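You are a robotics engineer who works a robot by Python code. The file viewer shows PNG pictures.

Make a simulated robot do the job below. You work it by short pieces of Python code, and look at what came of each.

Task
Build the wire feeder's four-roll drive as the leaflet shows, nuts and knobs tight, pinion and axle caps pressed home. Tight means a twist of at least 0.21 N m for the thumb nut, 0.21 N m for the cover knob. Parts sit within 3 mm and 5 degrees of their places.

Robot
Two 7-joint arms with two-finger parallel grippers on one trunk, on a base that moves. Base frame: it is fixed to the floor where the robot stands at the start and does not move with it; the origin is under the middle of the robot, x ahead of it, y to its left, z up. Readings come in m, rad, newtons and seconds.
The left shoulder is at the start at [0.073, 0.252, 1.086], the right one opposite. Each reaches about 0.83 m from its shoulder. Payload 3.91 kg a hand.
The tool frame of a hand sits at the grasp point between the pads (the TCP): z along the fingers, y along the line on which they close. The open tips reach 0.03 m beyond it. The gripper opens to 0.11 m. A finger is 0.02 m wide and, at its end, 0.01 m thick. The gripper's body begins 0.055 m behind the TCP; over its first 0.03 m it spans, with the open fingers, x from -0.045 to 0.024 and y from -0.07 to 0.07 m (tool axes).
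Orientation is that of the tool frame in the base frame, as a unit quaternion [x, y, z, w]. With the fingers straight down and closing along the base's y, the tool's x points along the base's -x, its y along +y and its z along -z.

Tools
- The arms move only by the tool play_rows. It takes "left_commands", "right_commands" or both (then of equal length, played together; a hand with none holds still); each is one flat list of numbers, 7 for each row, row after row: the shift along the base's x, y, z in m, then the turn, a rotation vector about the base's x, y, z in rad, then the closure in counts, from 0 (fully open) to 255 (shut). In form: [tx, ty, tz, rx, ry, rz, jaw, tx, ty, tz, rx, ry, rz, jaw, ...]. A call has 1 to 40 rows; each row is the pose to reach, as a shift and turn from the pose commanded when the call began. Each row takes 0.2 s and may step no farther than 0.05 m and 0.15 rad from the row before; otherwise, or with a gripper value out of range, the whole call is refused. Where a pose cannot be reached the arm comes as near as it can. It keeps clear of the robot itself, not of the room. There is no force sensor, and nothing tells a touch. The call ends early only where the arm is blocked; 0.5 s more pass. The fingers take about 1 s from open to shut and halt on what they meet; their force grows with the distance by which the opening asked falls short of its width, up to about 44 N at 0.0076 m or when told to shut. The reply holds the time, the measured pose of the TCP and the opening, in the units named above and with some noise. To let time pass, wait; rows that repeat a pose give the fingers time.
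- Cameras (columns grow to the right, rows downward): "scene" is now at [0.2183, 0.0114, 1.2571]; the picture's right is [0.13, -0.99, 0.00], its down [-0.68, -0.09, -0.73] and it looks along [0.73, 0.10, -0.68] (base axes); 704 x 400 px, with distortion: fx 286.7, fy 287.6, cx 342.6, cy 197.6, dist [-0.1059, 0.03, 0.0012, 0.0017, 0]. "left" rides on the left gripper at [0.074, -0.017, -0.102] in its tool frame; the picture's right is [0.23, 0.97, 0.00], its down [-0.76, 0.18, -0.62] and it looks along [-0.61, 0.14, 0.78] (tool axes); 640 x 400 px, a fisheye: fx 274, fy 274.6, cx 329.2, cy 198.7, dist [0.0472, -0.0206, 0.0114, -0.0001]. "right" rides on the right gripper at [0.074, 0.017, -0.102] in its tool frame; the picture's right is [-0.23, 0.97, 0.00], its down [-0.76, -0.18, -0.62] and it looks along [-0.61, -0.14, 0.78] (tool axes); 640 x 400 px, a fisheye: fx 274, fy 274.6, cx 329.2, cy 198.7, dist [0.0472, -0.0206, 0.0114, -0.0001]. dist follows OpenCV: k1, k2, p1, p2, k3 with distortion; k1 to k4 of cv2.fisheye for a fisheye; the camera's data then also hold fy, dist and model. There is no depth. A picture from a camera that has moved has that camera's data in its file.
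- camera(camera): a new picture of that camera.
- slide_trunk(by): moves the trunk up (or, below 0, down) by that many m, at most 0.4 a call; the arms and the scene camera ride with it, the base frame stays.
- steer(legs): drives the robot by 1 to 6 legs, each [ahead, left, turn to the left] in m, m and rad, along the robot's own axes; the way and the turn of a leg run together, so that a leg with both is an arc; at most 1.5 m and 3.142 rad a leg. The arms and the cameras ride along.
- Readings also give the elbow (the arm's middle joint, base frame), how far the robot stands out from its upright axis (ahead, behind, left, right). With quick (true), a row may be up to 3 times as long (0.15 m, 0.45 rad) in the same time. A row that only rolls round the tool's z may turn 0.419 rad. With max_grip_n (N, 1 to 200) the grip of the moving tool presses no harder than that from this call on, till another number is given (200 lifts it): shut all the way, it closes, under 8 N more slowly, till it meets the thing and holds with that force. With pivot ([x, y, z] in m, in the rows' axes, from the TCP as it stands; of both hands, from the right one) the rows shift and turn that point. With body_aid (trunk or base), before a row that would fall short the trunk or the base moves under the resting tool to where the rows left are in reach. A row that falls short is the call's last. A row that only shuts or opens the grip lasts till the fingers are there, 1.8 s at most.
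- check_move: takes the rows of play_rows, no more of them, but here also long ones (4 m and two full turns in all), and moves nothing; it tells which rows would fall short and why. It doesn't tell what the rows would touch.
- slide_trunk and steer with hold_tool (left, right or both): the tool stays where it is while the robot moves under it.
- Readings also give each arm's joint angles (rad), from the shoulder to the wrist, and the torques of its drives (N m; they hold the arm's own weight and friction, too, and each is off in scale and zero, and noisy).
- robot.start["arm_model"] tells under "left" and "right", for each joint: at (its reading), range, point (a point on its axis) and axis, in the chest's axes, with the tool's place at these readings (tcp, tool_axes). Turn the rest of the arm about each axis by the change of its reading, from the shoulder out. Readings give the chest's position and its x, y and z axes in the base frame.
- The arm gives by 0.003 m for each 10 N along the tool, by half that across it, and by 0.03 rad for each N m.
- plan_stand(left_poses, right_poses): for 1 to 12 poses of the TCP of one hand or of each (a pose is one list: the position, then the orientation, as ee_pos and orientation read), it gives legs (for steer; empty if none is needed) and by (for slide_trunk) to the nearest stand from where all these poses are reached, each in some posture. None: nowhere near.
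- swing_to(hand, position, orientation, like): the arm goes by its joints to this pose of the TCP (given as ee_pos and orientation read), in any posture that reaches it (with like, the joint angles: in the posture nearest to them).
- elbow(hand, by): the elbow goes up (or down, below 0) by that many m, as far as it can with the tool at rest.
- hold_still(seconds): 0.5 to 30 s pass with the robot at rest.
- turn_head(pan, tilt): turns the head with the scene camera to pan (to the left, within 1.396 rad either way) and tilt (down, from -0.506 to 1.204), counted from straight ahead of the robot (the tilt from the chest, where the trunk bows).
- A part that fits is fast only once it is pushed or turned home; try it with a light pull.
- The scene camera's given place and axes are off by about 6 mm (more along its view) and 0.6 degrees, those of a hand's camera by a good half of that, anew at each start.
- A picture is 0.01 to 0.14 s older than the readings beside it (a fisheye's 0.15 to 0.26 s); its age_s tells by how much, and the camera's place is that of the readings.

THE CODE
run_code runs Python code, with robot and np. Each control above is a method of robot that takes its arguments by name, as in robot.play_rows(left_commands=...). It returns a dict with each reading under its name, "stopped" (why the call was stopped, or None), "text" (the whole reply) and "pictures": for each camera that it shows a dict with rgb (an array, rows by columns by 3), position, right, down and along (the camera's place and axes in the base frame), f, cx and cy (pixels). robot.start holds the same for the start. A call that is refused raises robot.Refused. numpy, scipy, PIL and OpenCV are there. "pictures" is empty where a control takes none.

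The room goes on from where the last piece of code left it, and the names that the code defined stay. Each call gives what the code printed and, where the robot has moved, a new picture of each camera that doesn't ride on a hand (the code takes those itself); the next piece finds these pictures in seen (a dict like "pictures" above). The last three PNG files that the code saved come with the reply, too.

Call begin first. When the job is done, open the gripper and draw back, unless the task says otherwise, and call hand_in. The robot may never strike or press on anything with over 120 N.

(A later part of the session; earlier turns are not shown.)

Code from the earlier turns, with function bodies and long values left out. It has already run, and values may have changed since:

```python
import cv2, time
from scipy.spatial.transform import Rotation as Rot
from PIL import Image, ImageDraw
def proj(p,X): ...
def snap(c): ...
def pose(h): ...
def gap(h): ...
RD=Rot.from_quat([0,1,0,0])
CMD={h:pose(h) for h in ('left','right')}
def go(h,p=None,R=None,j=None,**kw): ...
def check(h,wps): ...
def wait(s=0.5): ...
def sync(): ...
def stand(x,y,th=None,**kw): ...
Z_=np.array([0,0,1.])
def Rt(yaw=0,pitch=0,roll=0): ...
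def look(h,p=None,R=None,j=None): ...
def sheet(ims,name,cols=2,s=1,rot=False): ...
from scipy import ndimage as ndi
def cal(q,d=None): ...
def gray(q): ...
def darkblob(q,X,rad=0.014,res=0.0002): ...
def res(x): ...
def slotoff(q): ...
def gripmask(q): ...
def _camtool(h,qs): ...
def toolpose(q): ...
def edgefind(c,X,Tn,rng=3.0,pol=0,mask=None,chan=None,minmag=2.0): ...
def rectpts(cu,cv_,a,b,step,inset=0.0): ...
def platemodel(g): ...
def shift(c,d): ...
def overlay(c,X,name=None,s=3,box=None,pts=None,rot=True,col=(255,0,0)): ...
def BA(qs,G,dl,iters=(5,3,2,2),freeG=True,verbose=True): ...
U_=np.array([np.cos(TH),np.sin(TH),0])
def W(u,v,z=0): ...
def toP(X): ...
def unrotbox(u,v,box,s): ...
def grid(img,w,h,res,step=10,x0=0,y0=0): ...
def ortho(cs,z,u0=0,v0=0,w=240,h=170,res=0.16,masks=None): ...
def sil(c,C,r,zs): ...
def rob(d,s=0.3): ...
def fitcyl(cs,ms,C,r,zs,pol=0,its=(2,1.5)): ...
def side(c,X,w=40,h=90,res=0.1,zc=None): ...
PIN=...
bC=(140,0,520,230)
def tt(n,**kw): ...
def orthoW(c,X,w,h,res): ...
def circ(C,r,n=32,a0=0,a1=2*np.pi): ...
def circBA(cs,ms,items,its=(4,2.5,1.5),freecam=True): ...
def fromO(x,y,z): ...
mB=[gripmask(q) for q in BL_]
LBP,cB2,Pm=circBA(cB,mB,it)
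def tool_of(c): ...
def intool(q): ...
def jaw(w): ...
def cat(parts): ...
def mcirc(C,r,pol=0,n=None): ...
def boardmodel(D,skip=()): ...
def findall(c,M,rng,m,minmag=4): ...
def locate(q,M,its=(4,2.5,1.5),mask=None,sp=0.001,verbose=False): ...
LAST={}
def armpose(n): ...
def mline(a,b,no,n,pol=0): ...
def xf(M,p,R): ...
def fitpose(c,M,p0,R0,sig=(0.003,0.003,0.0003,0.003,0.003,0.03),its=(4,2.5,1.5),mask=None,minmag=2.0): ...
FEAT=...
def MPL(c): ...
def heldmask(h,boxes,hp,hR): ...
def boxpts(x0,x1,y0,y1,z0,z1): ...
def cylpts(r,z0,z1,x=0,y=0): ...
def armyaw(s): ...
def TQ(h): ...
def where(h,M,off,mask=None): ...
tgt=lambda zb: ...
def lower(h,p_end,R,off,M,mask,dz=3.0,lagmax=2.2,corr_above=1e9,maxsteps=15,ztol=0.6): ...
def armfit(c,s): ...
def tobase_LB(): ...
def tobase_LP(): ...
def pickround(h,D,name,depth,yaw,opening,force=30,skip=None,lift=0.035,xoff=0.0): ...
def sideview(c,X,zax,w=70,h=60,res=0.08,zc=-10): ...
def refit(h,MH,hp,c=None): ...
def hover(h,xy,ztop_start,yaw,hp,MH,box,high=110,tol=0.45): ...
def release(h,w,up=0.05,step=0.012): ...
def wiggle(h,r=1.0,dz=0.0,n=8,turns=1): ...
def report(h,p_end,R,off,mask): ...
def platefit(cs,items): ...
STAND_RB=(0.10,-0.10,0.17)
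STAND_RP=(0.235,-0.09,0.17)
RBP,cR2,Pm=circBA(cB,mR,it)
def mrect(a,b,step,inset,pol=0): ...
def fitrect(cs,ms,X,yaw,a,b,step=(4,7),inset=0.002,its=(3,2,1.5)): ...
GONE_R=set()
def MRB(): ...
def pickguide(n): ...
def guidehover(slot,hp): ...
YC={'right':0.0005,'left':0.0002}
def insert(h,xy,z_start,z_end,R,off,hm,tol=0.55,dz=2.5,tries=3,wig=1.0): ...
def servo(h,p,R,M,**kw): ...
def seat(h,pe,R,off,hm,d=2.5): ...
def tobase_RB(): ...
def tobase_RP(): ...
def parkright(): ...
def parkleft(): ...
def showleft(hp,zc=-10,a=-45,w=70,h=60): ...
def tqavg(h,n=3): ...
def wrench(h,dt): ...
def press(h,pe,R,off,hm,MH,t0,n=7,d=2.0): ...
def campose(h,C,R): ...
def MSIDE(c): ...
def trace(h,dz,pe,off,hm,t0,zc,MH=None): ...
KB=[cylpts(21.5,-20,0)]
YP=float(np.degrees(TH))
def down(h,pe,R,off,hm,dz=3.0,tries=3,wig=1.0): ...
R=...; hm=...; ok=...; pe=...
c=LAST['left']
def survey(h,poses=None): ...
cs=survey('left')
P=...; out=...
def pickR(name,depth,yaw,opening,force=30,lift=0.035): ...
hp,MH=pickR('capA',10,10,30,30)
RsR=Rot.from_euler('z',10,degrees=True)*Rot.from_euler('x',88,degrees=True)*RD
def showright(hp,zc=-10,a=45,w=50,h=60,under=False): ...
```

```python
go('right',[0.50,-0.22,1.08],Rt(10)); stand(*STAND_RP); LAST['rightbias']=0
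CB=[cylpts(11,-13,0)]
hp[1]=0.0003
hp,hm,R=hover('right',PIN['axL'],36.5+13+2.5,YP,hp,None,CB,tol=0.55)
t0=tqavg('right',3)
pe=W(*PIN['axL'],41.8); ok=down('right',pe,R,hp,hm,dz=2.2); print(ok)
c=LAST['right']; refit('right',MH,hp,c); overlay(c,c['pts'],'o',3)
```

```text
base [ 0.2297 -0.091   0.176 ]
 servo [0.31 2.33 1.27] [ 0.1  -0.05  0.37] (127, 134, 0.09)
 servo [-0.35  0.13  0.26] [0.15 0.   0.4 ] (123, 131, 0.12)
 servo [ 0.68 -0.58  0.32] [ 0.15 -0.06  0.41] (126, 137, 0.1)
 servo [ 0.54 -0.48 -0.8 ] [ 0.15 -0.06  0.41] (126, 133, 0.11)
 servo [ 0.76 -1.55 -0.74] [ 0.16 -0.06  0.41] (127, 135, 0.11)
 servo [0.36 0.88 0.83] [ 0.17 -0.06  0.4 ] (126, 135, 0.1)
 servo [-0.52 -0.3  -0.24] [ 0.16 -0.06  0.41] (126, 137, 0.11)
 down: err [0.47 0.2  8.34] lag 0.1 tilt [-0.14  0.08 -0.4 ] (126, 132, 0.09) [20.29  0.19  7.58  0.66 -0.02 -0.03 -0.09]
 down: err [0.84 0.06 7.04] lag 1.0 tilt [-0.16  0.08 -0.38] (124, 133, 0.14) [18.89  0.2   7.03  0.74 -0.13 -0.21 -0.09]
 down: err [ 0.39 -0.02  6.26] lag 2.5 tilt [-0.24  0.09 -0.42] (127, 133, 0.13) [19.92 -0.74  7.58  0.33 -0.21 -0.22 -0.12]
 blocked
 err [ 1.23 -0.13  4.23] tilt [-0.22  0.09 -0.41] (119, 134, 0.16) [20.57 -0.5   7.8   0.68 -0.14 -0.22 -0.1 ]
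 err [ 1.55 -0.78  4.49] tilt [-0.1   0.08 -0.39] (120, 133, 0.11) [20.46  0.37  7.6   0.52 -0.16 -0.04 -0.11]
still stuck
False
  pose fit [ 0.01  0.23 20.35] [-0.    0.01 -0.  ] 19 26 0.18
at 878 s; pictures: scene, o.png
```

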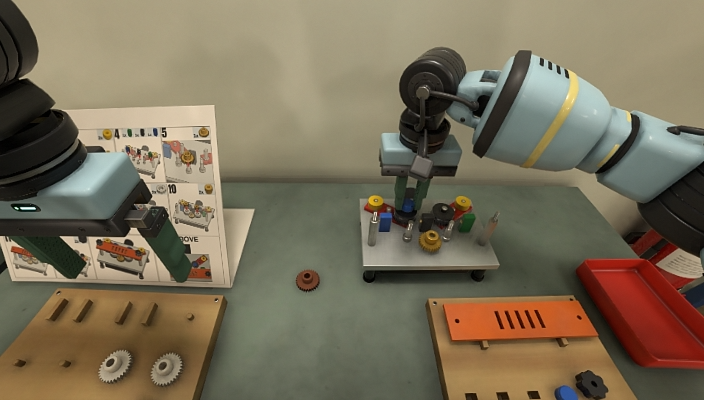

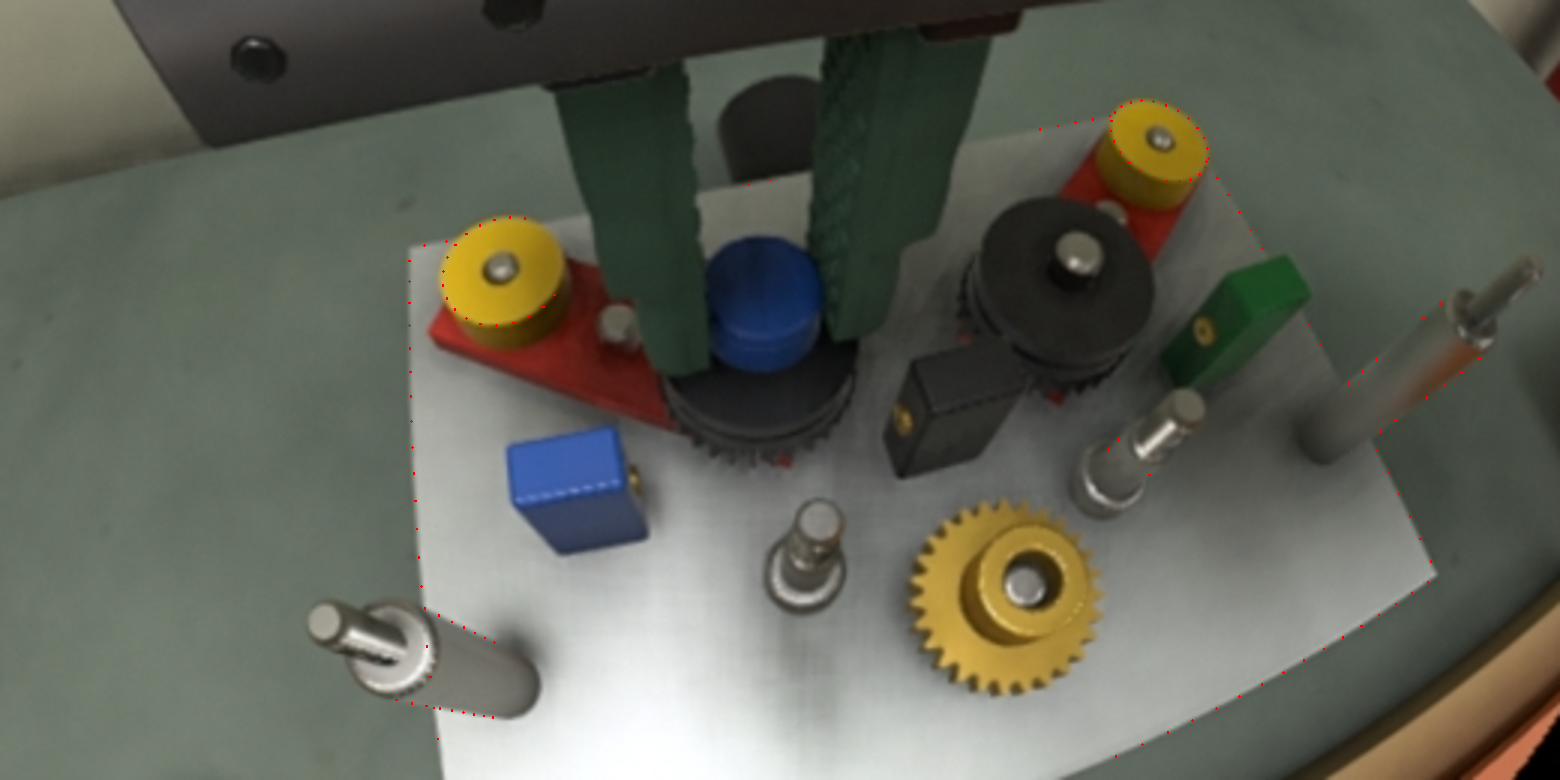

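```python
go('right',CMD['right'][0]+[-0.0012,0.0006,0]); zc=CMD['right'][0][2]
for dz in (-1.5,-1.5,-1.5,-1.5,-1.5): X,F=trace('right',dz,pe,hp,hm,t0,zc,MH)
```

```text
-1.5 hand [0.33 0.32 2.62] part z 2.20 F [ 0.6 -1.1  0.4 -0.1  0.   0. ]
-3.0 hand [0.3  0.33 1.48] part z 1.21 F [ 0.5  0.1  0.2 -0.1  0.1  0. ]
-4.5 hand [ 0.37 -0.12  0.41] part z 0.20 F [ 0.4 -1.8  2.4  0.2  0.   0. ]
-6.0 hand [ 0.29 -0.04  0.42] part z 0.27 F [ 0.8 -2.6  4.5  0.   0.1  0. ]
-7.5 hand [-0.04  0.08  0.41] part z 0.18 F [ 2.1 -2.7  6.2  0.1 -0.  -0. ]
at 886 s; pictures: scene
```

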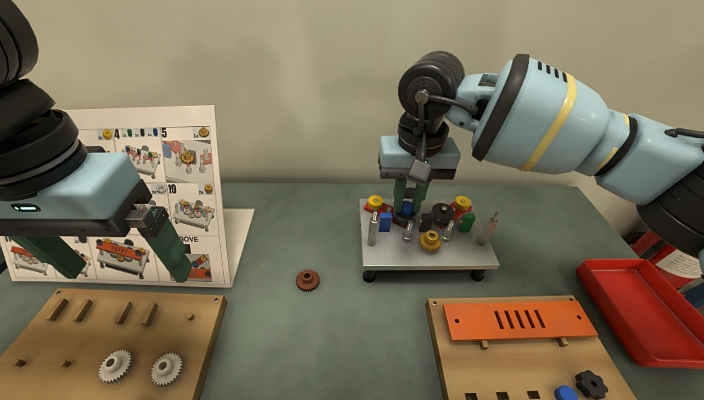

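```python
go('right',CMD['right'][0]+Z_*0.003); release('right',29,0.022); go('right',j=255,max_grip_n=20)
tipo=np.array([0,YC['right'],0.030])
def presstop(h,xy,ztop,Fmax=45,maxd=27):
    R=Rt(YP); pe=W(*xy,ztop); m=heldmask(h,[cylpts(1,0,1)],tipo,RD)
    servo(h,pe+Z_*0.004,R,MPL,mask=m,off=tipo,tol=0.7,n=2)
    t0=tqavg(h,3); zc=CMD[h][0][2]-0.004
    for dz in (-4,-4,-5,-5,-4,-3,-3,-2,-2):
        X,F=trace(h,dz,pe,tipo,m,t0,zc)
        if F[2]>Fmax or (zc-CMD[h][0][2])*1000>maxd-1: break
    wait(0.5); go(h,[*CMD[h][0][:2],zc+0.012],step=0.008)
presstop('right',(18.1,33.7),42.0)
q=look('right',j=jaw(0.030)); c=locate(q,MPL); overlay(c,None,'o',3)
```

```text
servo [-1.05  1.52 -0.39] [ 0.06 -0.04 -0.02] (134, 145, 0.14)
 servo [ 0.19  0.22 -0.04] [ 0.15 -0.01  0.03] (130, 150, 0.12)
0.0 hand [-0.13 -0.1   0.66]  F [ 0.4 -0.   1.6 -0.   0.  -0. ]
-4.0 hand [-0.05 -0.14  0.58]  F [-2.6 -2.4  9.4  0.1 -0.  -0. ]
-9.0 hand [-0.16 -0.12  0.5 ]  F [-0.  -4.1 16.8  0.   0.   0. ]
-14.0 hand [-0.29 -0.16  0.41]  F [-0.2 -5.1 25.8 -0.   0.  -0. ]
-18.0 hand [-0.46 -0.18  0.33]  F [ 1.7 -5.1 32.6 -0.1  0.  -0. ]
-21.0 hand [-0.5  -0.19  0.25]  F [-0.3 -4.5 39.6 -0.1  0.1 -0.1]
-24.0 hand [-0.54 -0.13  0.24]  F [-0.8 -7.5 43.1  0.1 -0.  -0. ]
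-26.0 hand [-0.58 -0.12  0.23]  F [-0.5 -7.4 44.9 -0.   0.  -0. ]
at 909 s; pictures: scene, o.png
```

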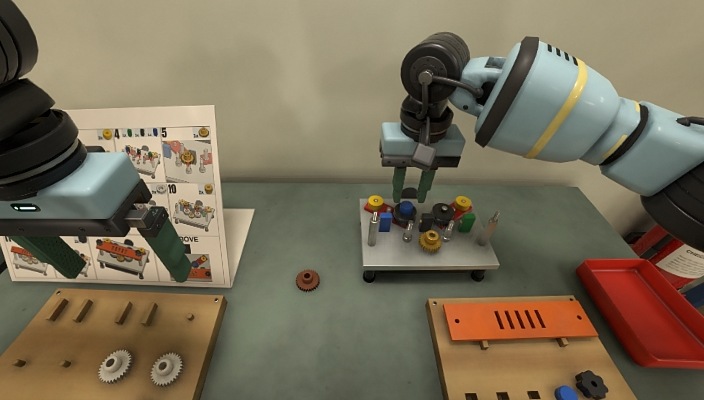

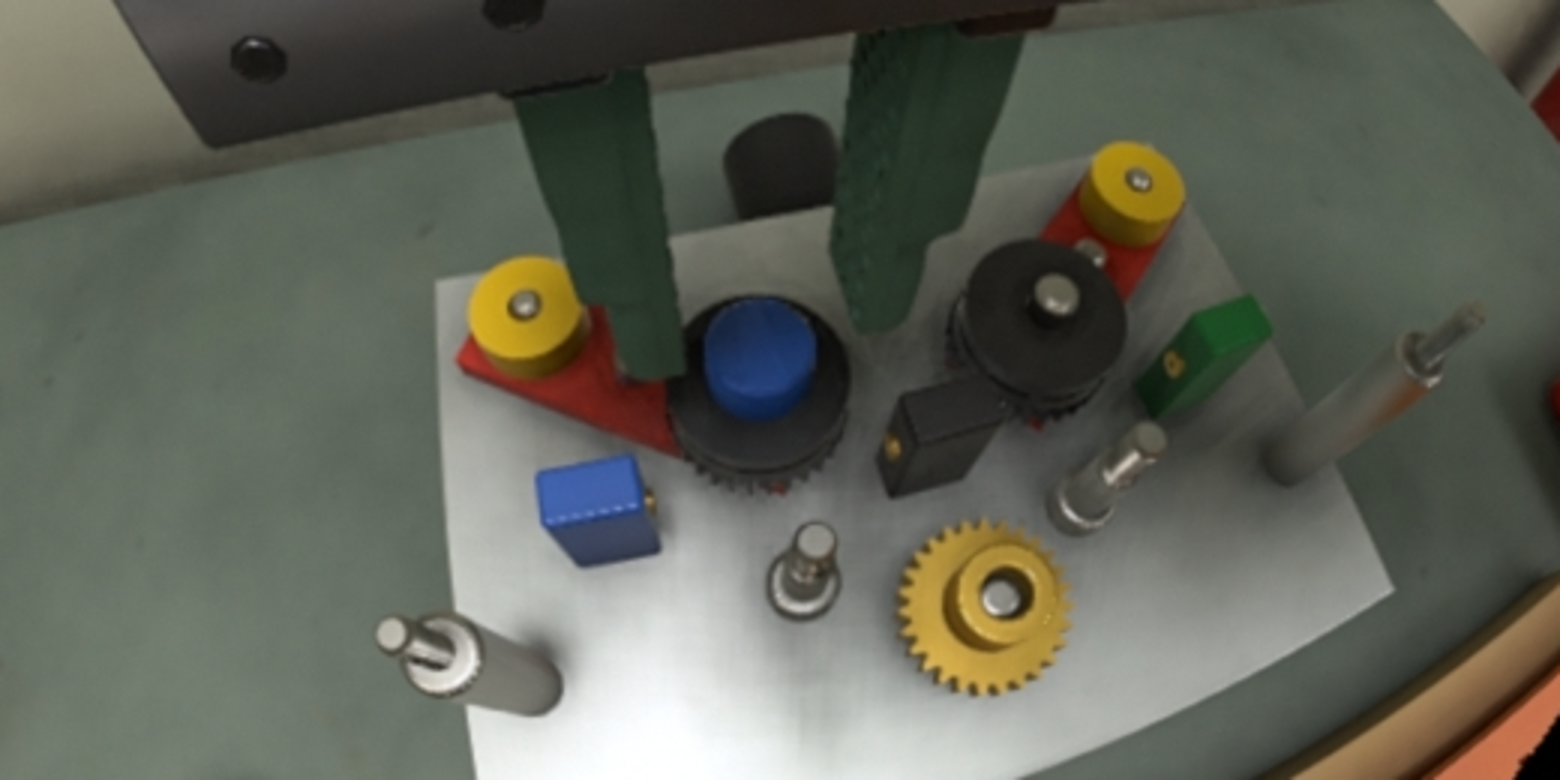

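```python
def captest(h,xy,ztop):
    R=Rt(YP); off=np.array([0,YC[h],0.0205]); pe=W(*xy,ztop); m=heldmask(h,[cylpts(11,-13,0),cylpts(21,-33,-13)],off,RD)
    servo(h,pe,R,MPL,mask=m,off=off,tol=0.5,n=3,step=0.008)
    t0=tqavg(h,3); zc=CMD[h][0][2]; go(h,j=255,max_grip_n=15); print(gap(h))
    MR=cat([tuple(a[8:25] for a in mcirc([0,0,0],0.0196,0,32))])
    ims=[]
    for dz in (0,1,1,1):
        X,F=trace(h,dz,pe,off,m,t0,zc); c=LAST[h]; ims.append(c)
        fitpose(intool(c),MR,off+[0,0,0.0132],RD,sig=(0.0001,0.0001,0.003,0.001,0.001,0.001),its=(3,2,1.5))
        if F[2]<-2.5 or (X-pe)[2]>0.0024: break
    sheet([overlay(c,None,None,4,box=(240,50,420,200)) for c in (ims[0],ims[-1])],'o')
    trace(h,(zc-CMD[h][0][2])*1000-1,pe,off,m,t0,zc)
captest('right',(17.9,33.7),42.0)
```

```text
servo [ 0.06 -1.38 -0.6 ] [0.04 0.11 0.21] (117, 131, 0.11)
 servo [-0.18  0.08  0.87] [0.07 0.13 0.21] (116, 130, 0.11)
 servo [ 0.76  0.17 -0.09] [0.13 0.15 0.25] (115, 130, 0.11)
 servo [-0.23  0.3  -0.26] [-0.01  0.08  0.2 ] (115, 129, 0.11)
0.0214
0.0 hand [ 0.22 -0.2   0.31]  F [ 0.  -0.3 -0.   0.   0.   0. ]
  pose fit [-0.02  0.54 32.93] [ 0. -0. -0.] 12 13 0.1
1.0 hand [ 0.27 -0.18  0.4 ]  F [-0.8 -1.  -2.5  0.2 -0.1  0. ]
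  pose fit [-0.03  0.55 32.95] [ 0. -0.  0.] 13 13 0.14
2.0 hand [ 0.53 -0.14  2.69]  F [-0.1 -0.3 -2.2  0.  -0.   0. ]
  pose fit [-0.03  0.56 32.85] [ 0. -0.  0.] 13 13 0.13
-1.0 hand [ 0.49 -0.14  0.08]  F [ 0.5  0.6  1.5 -0.1  0.   0. ]
at 922 s; pictures: scene, o.png
```

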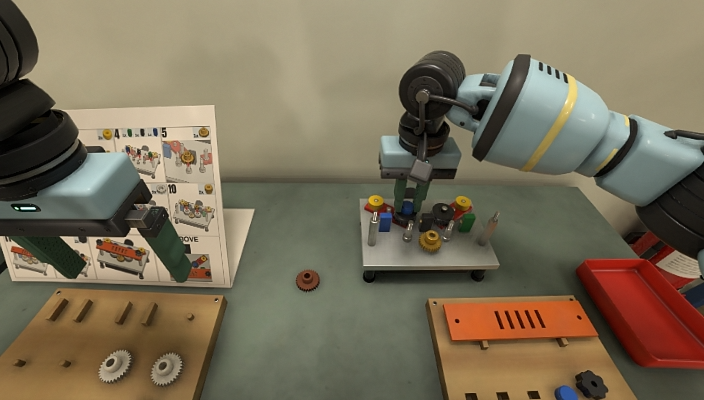

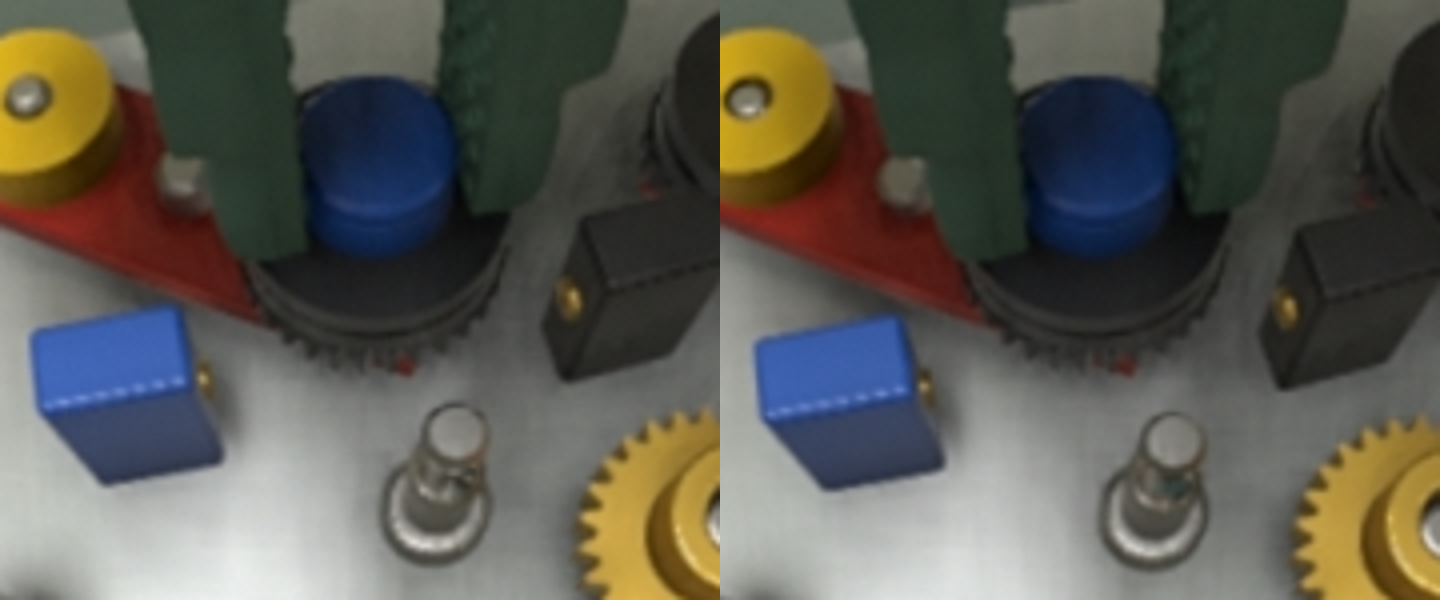

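```python
trace('right',-1.5,W(17.9,33.7,42),hp,hm,t0,CMD['right'][0][2]); go('right',CMD['right'][0]+Z_*0.001)
release('right',29,0.05)
go('right',W(-10,0,150)); 
def tobase_RB():
    go('right',[*CMD['right'][0][:2],max(CMD['right'][0][2],1.06)]); go('right',[0.66,-0.24,1.07],Rt(-20)); stand(*STAND_RB); LAST['rightbias']=0
tobase_RB()
hp,MH=pickR('capB',10,-80,30,30)
go('right',[0.54,-0.30,1.03],Rt(10)); tobase_RP()
hp[1]=0.0003
hp,hm,R=hover('right',PIN['axR'],36.5+13+2.5,YP,hp,None,CB,tol=0.55)
t0=tqavg('right',3); pe=W(*PIN['axR'],42.0); zc=CMD['right'][0][2]
for k in range(8):
    X,F=trace('right',-1.8,pe,hp,hm,t0,zc,MH)
    if F[2]>5: break
c=LAST['right']; overlay(c,c['pts'],'o',3)
```

```text
-1.5 hand [ 0.35 -0.37  0.34]  F [ 0.8 -0.3  4.4 -0.   0.1  0. ]
base [ 0.1056 -0.0953  0.178 ]
 servo [-0.87 -0.58  0.46] [ 0.02 -0.06  0.09] (166, 182, 0.2)
 servo [-0.    0.63 -0.54] [-0.01 -0.03  0.08] (167, 180, 0.23)
 servo [ 0.27 -0.61 -0.41] [ 0.01 -0.16  0.1 ] (132, 151, 0.26)
gap 0.0211
fit (117, 131, 0.26) [-0.2 -0.   0.2] [-0.01  0.11  0.02]
top in tool [-0.5585  0.7787 20.4383]
gap 0.0211
  pose fit [-0.83  0.81 20.57] [-0.  0.  0.] 15 27 0.46
base [ 0.231  -0.0928  0.181 ]
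 servo [-1.89 -1.36  1.57] [-0.13  0.2  -0.12] (107, 119, 0.17)
 servo [ 0.38  0.36 -0.  ] [-0.05  0.19 -0.12] (105, 112, 0.16)
 servo [ 1.33 -0.03  0.27] [-0.12  0.09 -0.13] (107, 116, 0.16)
 servo [0.19 0.72 0.16] [-0.09  0.16 -0.13] (105, 111, 0.17)
 servo [-0.29  0.35 -1.16] [-0.11  0.16 -0.13] (106, 115, 0.15)
 servo [-0.1  -0.54  0.12] [-0.13  0.12 -0.12] (109, 115, 0.17)
-1.8 hand [0.08 0.64 8.92] part z 8.08 F [ 0.1  0.5 -0.  -0.1  0.  -0. ]
-3.6 hand [0.15 0.58 6.56] part z 5.70 F [ 0.  -0.2  0.3  0.   0.   0. ]
-5.4 hand [0.28 0.13 3.41] part z 2.57 F [ 0.9  0.4  0.1 -0.1  0.2 -0. ]
-7.2 hand [0.1  0.13 2.79] part z 1.88 F [ 0.5  0.7  0.2 -0.1  0.1 -0. ]
-9.0 hand [0.9  0.08 0.8 ] part z -0.03 F [ 0.1  0.2  0.2 -0.1  0.2  0. ]
-10.8 hand [ 0.88  0.16 -0.23] part z -1.08 F [ 0.6  0.8  0.2 -0.2  0.1 -0. ]
-12.6 hand [ 0.53  0.06 -0.04] part z -0.88 F [-0.3 -0.3  2.6 -0.   0.2  0. ]
-14.4 hand [ 0.79  0.16 -0.07] part z -0.80 F [-1.3 -0.7  5.8 -0.   0.2 -0. ]
at 969 s; pictures: scene, held.png, o.png
```

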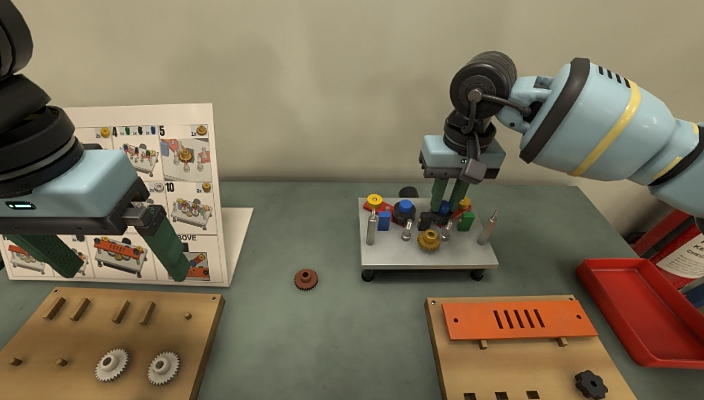

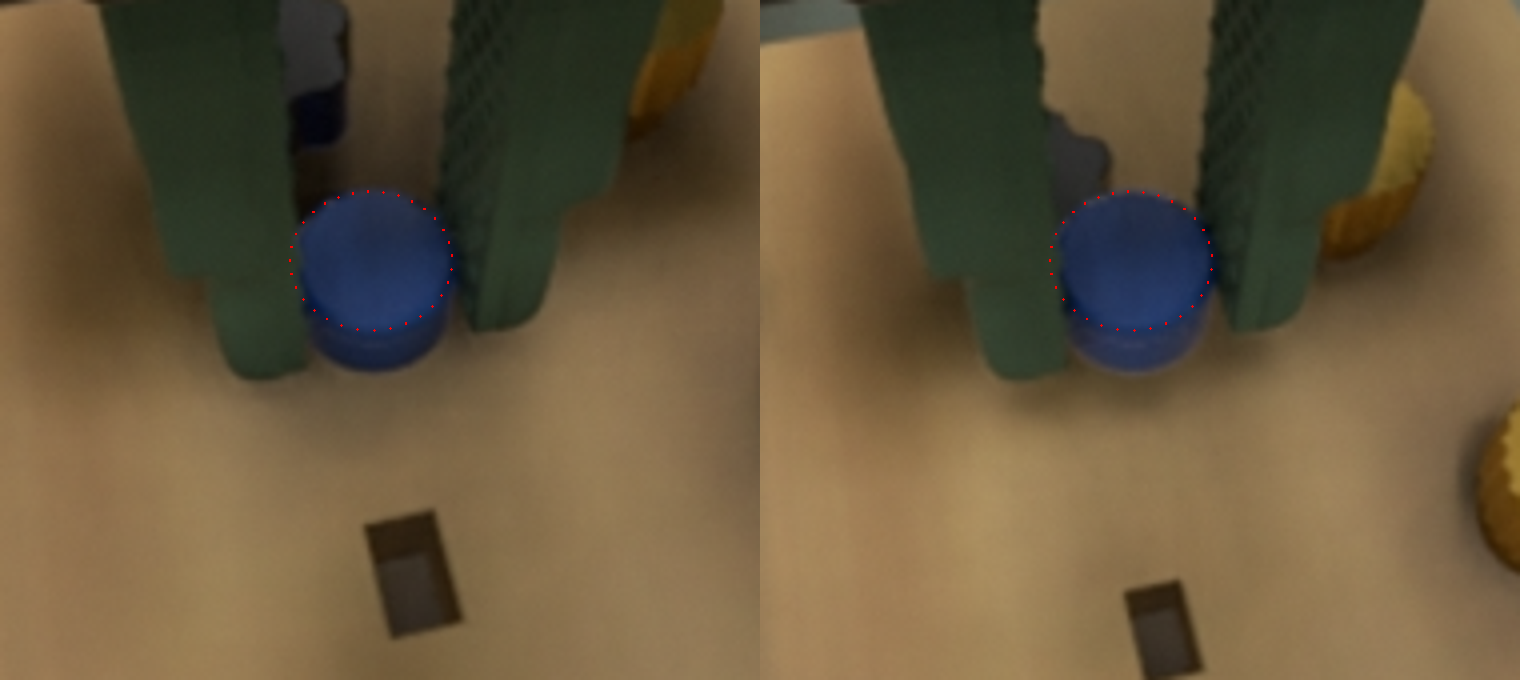

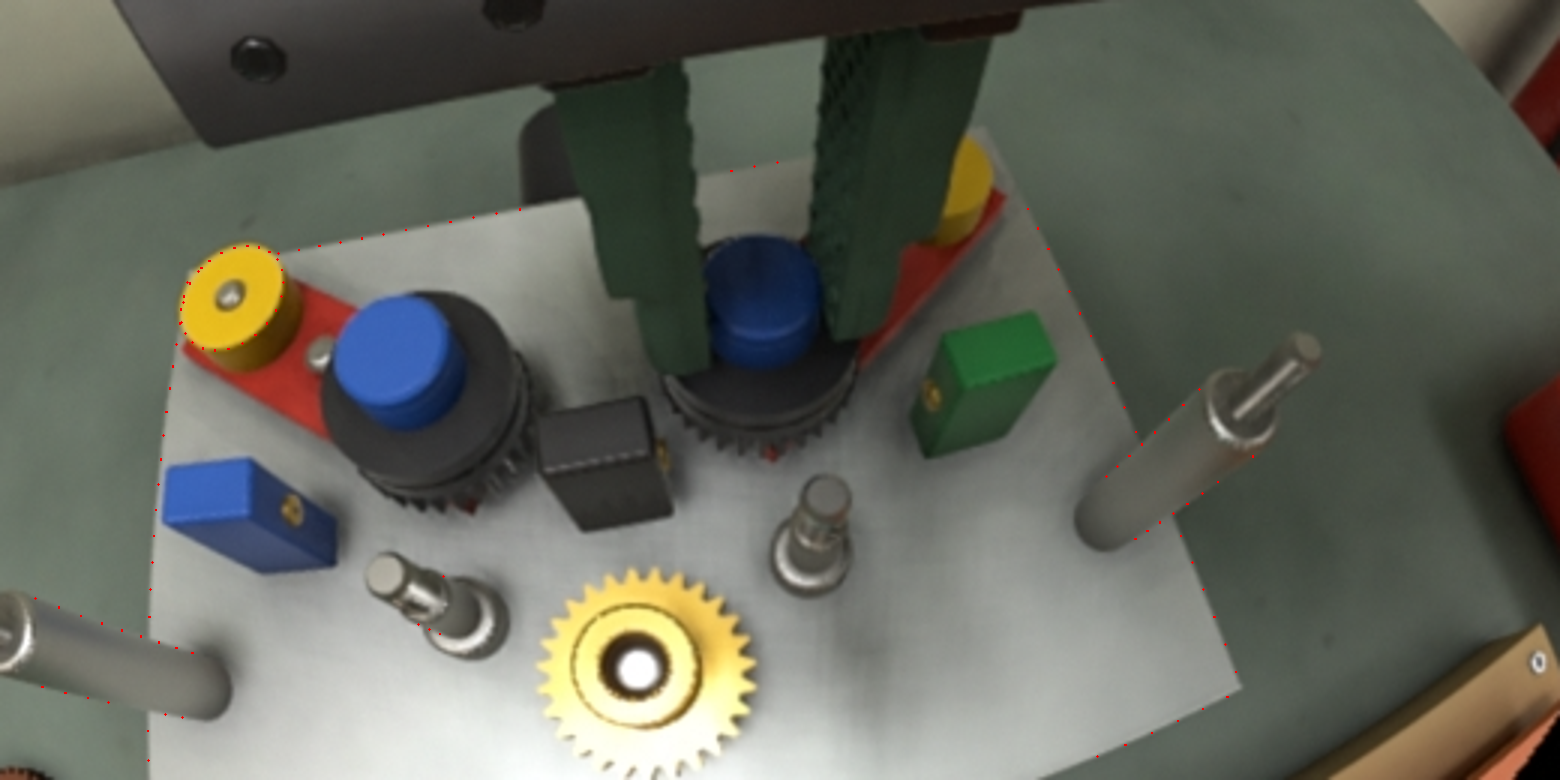

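```python
go('right',CMD['right'][0]+Z_*0.003); release('right',29,0.022); go('right',j=255,max_grip_n=20)
presstop('right',(17.3,-33.5),42.0)
go('right',j=jaw(0.030))
captest('right',(17.3,-33.5),42.0)
```

```text
servo [ 0.06  0.21 -0.98] [-0.13  0.12 -0.12] (119, 128, 0.15)
 servo [-0.06  0.2  -1.18] [-0.13  0.14 -0.11] (121, 130, 0.14)
 servo [ 0.01  0.16 -0.08] [-0.14  0.15 -0.12] (117, 129, 0.17)
0.0 hand [ 0.01 -0.04  0.33]  F [ 0.  -0.2  2.6 -0.   0.  -0. ]
-4.0 hand [0.07 0.28 0.29]  F [-2.  -3.4  9.3  0.1  0.  -0. ]
-9.0 hand [0.01 0.27 0.14]  F [-0.2 -1.4 18.2 -0.2  0.1 -0. ]
-14.0 hand [-0.03  0.41  0.03]  F [-0.9 -3.3 28.6 -0.1  0.1 -0. ]
-18.0 hand [ 0.02  0.55 -0.01]  F [-3.5 -4.7 33.8 -0.   0.  -0.1]
-21.0 hand [ 0.    0.57 -0.06]  F [-1.1 -2.2 39.1 -0.3  0.2 -0.1]
-24.0 hand [-0.06  0.69 -0.09]  F [-1.5 -3.2 44.1 -0.2  0.2 -0.1]
-26.0 hand [-0.06  0.7  -0.1 ]  F [-1.5 -3.3 45.9 -0.2  0.2 -0.1]
 servo [-0.8  -0.25  2.05] [-0.07  0.21 -0.1 ] (102, 115, 0.17)
 servo [-0.86 -0.2   0.04] [-0.05  0.15 -0.14] (102, 113, 0.17)
 servo [ 0.35 -0.15 -0.15] [-0.04  0.14 -0.11] (104, 114, 0.16)
0.0215
0.0 hand [-0.38  0.21  0.18]  F [ 0.4  0.5 -0.  -0.1  0.1 -0. ]
  pose fit [-0.03  0.56 35.17] [-0.  0.  0.] 7 7 0.11
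1.0 hand [-0.95 -0.53  0.39]  F [-0.1 -0.3 -2.4  0.2 -0.1  0. ]
  pose fit [-0.03  0.59 35.11] [-0.  0.  0.] 7 8 0.12
2.0 hand [-0.73 -0.62  1.53]  F [-0.  -0.4 -2.3  0.1 -0.   0. ]
  pose fit [-0.02  0.54 35.16] [ 0.  0. -0.] 6 7 0.12
3.0 hand [-0.6  -0.58  2.71]  F [-0.2 -0.3 -2.3  0.1 -0.  -0. ]
  pose fit [-0.02  0.54 35.  ] [ 0. -0. -0.] 8 8 0.07
-1.0 hand [-0.47 -0.41  0.19]  F [-0.   0.  -0.3  0.   0.  -0. ]
at 1006 s; pictures: scene, o.png
```

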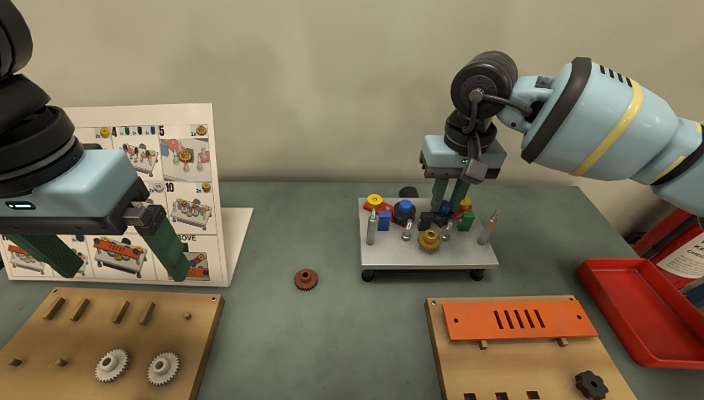

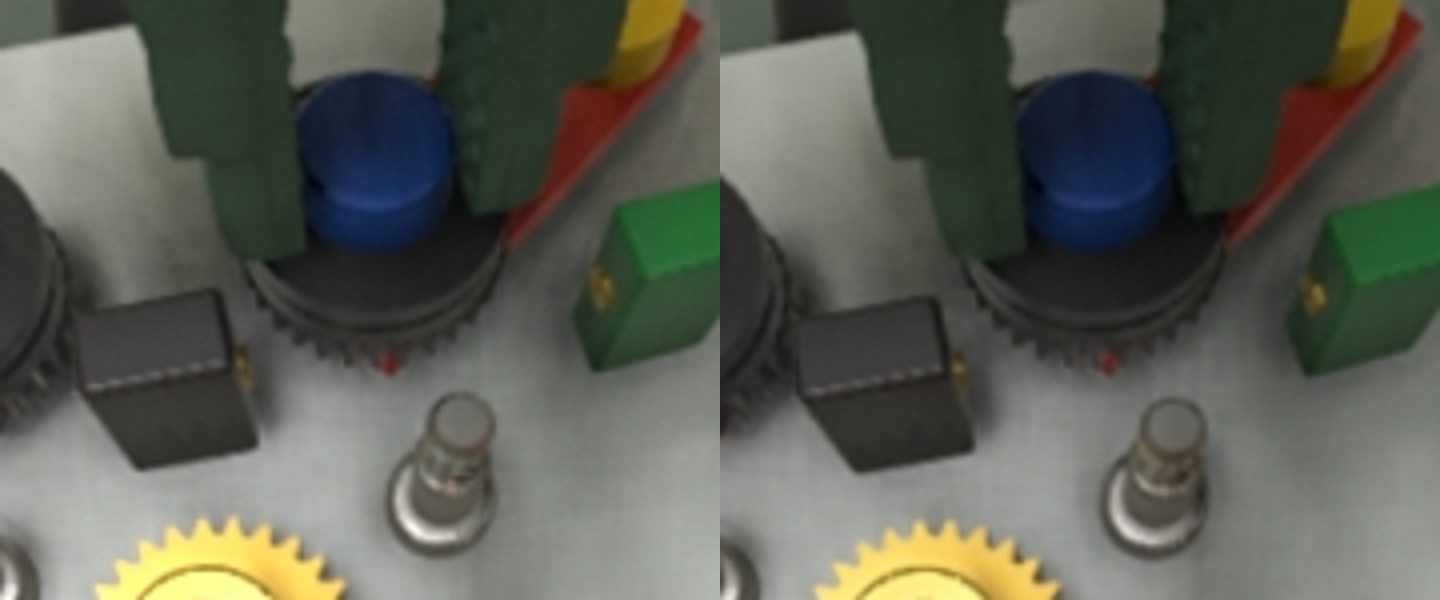

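```python
off=np.array([0,YC['right'],0.0205]); zc=CMD['right'][0][2]; pe=W(17.3,-33.5,42)
go('right',CMD['right'][0]+U_*0.0016); trace('right',-1.2,pe,off,hm,t0,zc)
release('right',29,0.055); go('right',W(15,-20,140),Rt(10),jaw(0.11))
cs=survey('right')
out,P=platefit(cs,{'kL':[*PIN['axL'],28.8,[19.6],[0]],'kR':[*PIN['axR'],28.8,[19.6],[0]],'cL':[*PIN['axL'],42,[10.6],[0]],'cR':[*PIN['axR'],42,[10.6],[0]],'pinion':[*PIN['pin'],30.0,[5.3],[1]],'yL':[*PIN['rearL'],20,[14],[0]],'yR':[*PIN['rearR'],20,[14],[0]]})
overlay(cs[1],P,'o',4,box=bC)
Image.fromarray(ortho([cs[0]],16.5,u0=-15,w=130,h=110,res=0.1)).save('o2.png')
```

```text
-1.2 hand [ 0.25 -0.02  0.11]  F [-2.4 -2.5  4.   0.1  0.  -0. ]
fit (116, 130, 0.17) [-0.1 -0.4 -0.6] [ 0.03  0.02 -0.06]
fit (129, 139, 0.11) [0.4 0.2 0.3] [ 0.09  0.03 -0.04]
fit (134, 145, 0.14) [-0.1  1.  -0. ] [ 0.05 -0.01 -0.06]
fit (133, 136, 0.16) [-0.6  0.4 -0.2] [ 0.15  0.01 -0.  ]
fit (119, 134, 0.17) [ 0.7 -0.1 -0.7] [ 0.03 -0.01  0.02]
kL [ 0.8017 -0.1039  0.9284] d [39.2]
kR [ 0.8134 -0.1702  0.9285] d [38.8]
cL [ 0.802  -0.1039  0.9407] d [21.5]
cR [ 0.8135 -0.1702  0.941 ] d [22.]
pinion [ 0.7502 -0.1468  0.9306] d [10.5]
yL [ 0.8262 -0.0496  0.9196] d [28.]
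yR [ 0.8544 -0.2133  0.9196] d [28.]
    kL [18.42 33.57 28.76]
    kR [ 18.71 -33.71  28.84]
    cL [18.73 33.55 41.05]
    cR [ 18.82 -33.7   41.38]
    pinion [-39.56   0.07  30.93]
    yL [51.72 82.98 19.92]
    yR [ 51.83 -83.13  19.97]
at 1022 s; pictures: scene, o.png, o2.png
```

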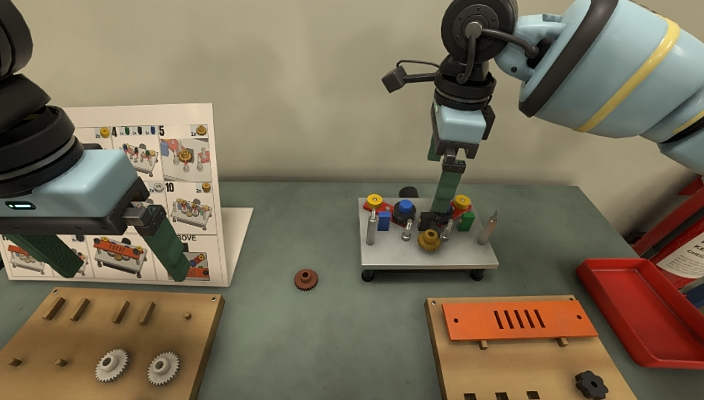

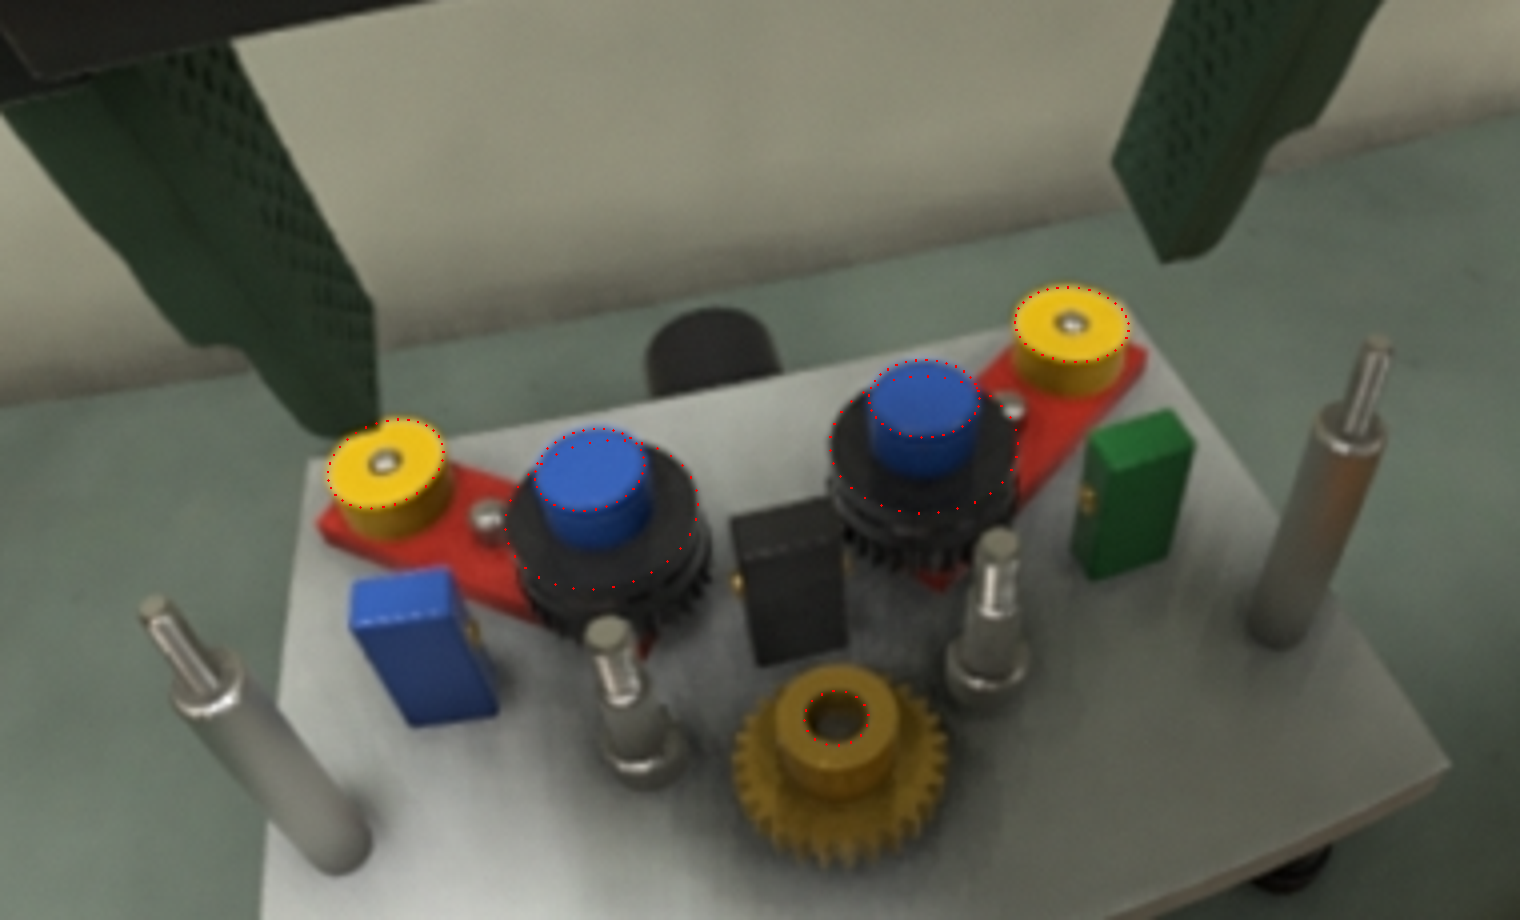

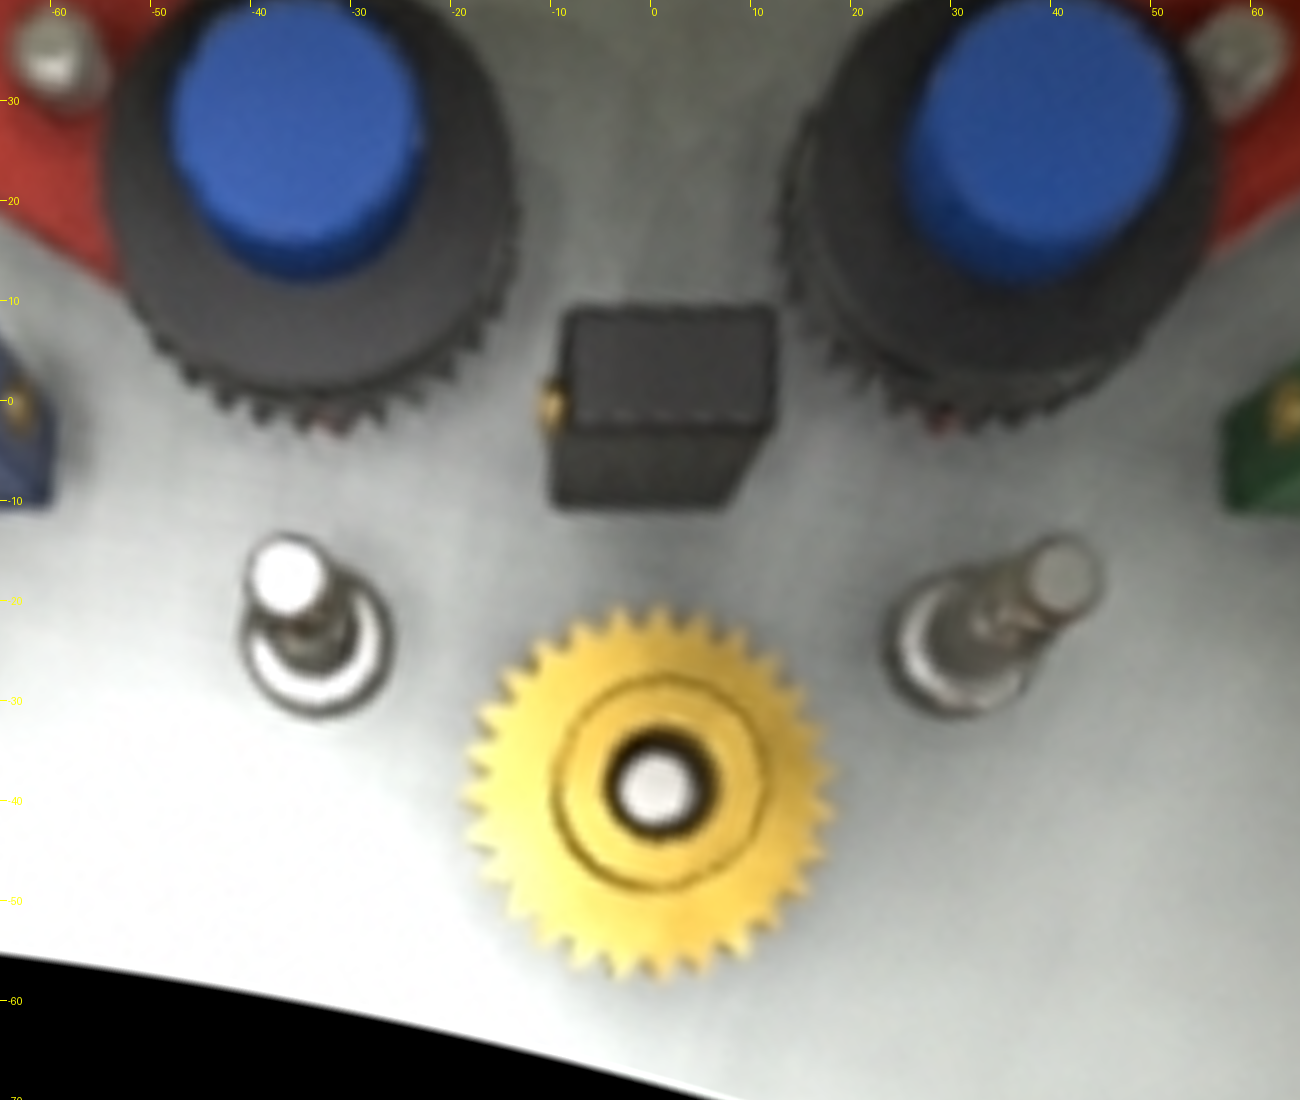

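```python
for n in('yL','yR'): FEAT['extra'][n]=mcirc(out[n][:3],out[n][3][0],0,24)
def teeth(c,C,radii,Ns=range(24,38),arc=None,mask=None,chan=(1/3,1/3,1/3),R=None):
    a=np.radians(np.arange(0,360,0.5) if arc is None else np.arange(arc[0],arc[1],0.5)); best=[]
    img=c['rgb'].astype(np.float32)@np.array(chan,np.float32)
    for r in radii:
        L=np.c_[np.cos(a),np.sin(a),0*a]*r/1000
        uv=proj(c,C+(L if R is None else R.apply(L))).astype(np.float32); v=cv2.remap(img,uv[None,:,0],uv[None,:,1],cv2.INTER_CUBIC)[0]
        v=v-ndi.gaussian_filter1d(v,16,mode='nearest')
        if mask is not None: v=v*mask[np.clip(uv[:,1].astype(int),0,399),np.clip(uv[:,0].astype(int),0,639)]
        for N in Ns:
            z=(v*np.exp(1j*N*a)).mean(); best.append((abs(z),N,r,np.degrees(np.angle(z))/N))
    best.sort(reverse=True); return best
CP=W(*PIN['pin'],16.5)
for c in cs: print([tuple(np.round(b,2)) for b in teeth(c,CP,[17,17.5,18],mask=gripmask(c),chan=(1,0,-1))[:2]])
CSP=cs
for n in('whA','whB'):
    for i in (0,1,8): print(n,[tuple(np.round(b,2)) for b in teeth(cB2[i],np.array(LBP[n][:3])-[0,0,0.012],[18.5,19,19.5,20,20.5],mask=mB[i],chan=(0,0,1))[:3]])
Image.fromarray(np.hstack([orthoW(cB2[1],np.array(LBP[n][:3])-[0,0,0.012],50,50,0.07) for n in('whA','whB')])).save('o.png')
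```

```text
[(np.float64(8.25), np.float64(27.0), np.float64(17.5), np.float64(-6.57)), (np.float64(8.21), np.float64(27.0), np.float64(18.0), np.float64(-6.6))]
[(np.float64(2.0), np.float64(27.0), np.float64(17.5), np.float64(-6.6)), (np.float64(1.9), np.float64(27.0), np.float64(18.0), np.float64(-6.66))]
[(np.float64(4.16), np.float64(27.0), np.float64(18.0), np.float64(-5.95)), (np.float64(3.8), np.float64(27.0), np.float64(17.5), np.float64(-5.8))]
[(np.float64(5.02), np.float64(27.0), np.float64(17.5), np.float64(-6.54)), (np.float64(4.97), np.float64(27.0), np.float64(18.0), np.float64(-6.51))]
[(np.float64(1.87), np.float64(27.0), np.float64(17.5), np.float64(-6.33)), (np.float64(1.73), np.float64(27.0), np.float64(18.0), np.float64(-6.41))]
whA [(np.float64(22.33), np.float64(30.0), np.float64(19.5), np.float64(-4.28)), (np.float64(22.0), np.float64(30.0), np.float64(20.0), np.float64(-4.31)), (np.float64(18.74), np.float64(30.0), np.float64(19.0), np.float64(-4.25))]
whA [(np.float64(16.57), np.float64(30.0), np.float64(19.5), np.float64(-4.37)), (np.float64(16.05), np.float64(30.0), np.float64(20.0), np.float64(-4.36)), (np.float64(13.98), np.float64(30.0), np.float64(19.0), np.float64(-4.34))]
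whA [(np.float64(14.38), np.float64(30.0), np.float64(19.5), np.float64(-4.29)), (np.float64(14.0), np.float64(30.0), np.float64(20.0), np.float64(-4.29)), (np.float64(12.22), np.float64(30.0), np.float64(19.0), np.float64(-4.29))]
whB [(np.float64(19.17), np.float64(30.0), np.float64(19.5), np.float64(-4.3)), (np.float64(18.56), np.float64(30.0), np.float64(20.0), np.float64(-4.32)), (np.float64(16.23), np.float64(30.0), np.float64(19.0), np.float64(-4.32))]
whB [(np.float64(29.64), np.float64(30.0), np.float64(19.5), np.float64(-4.35)), (np.float64(28.45), np.float64(30.0), np.float64(20.0), np.float64(-4.36)), (np.float64(24.45), np.float64(30.0), np.float64(19.0), np.float64(-4.37))]
whB [(np.float64(11.19), np.float64(30.0), np.float64(19.5), np.float64(-4.01)), (np.float64(10.82), np.float64(30.0), np.float64(20.0), np.float64(-3.99)), (np.float64(9.62), np.float64(30.0), np.float64(19.0), np.float64(-4.04))]
at 1022 s; pictures: o.png
```

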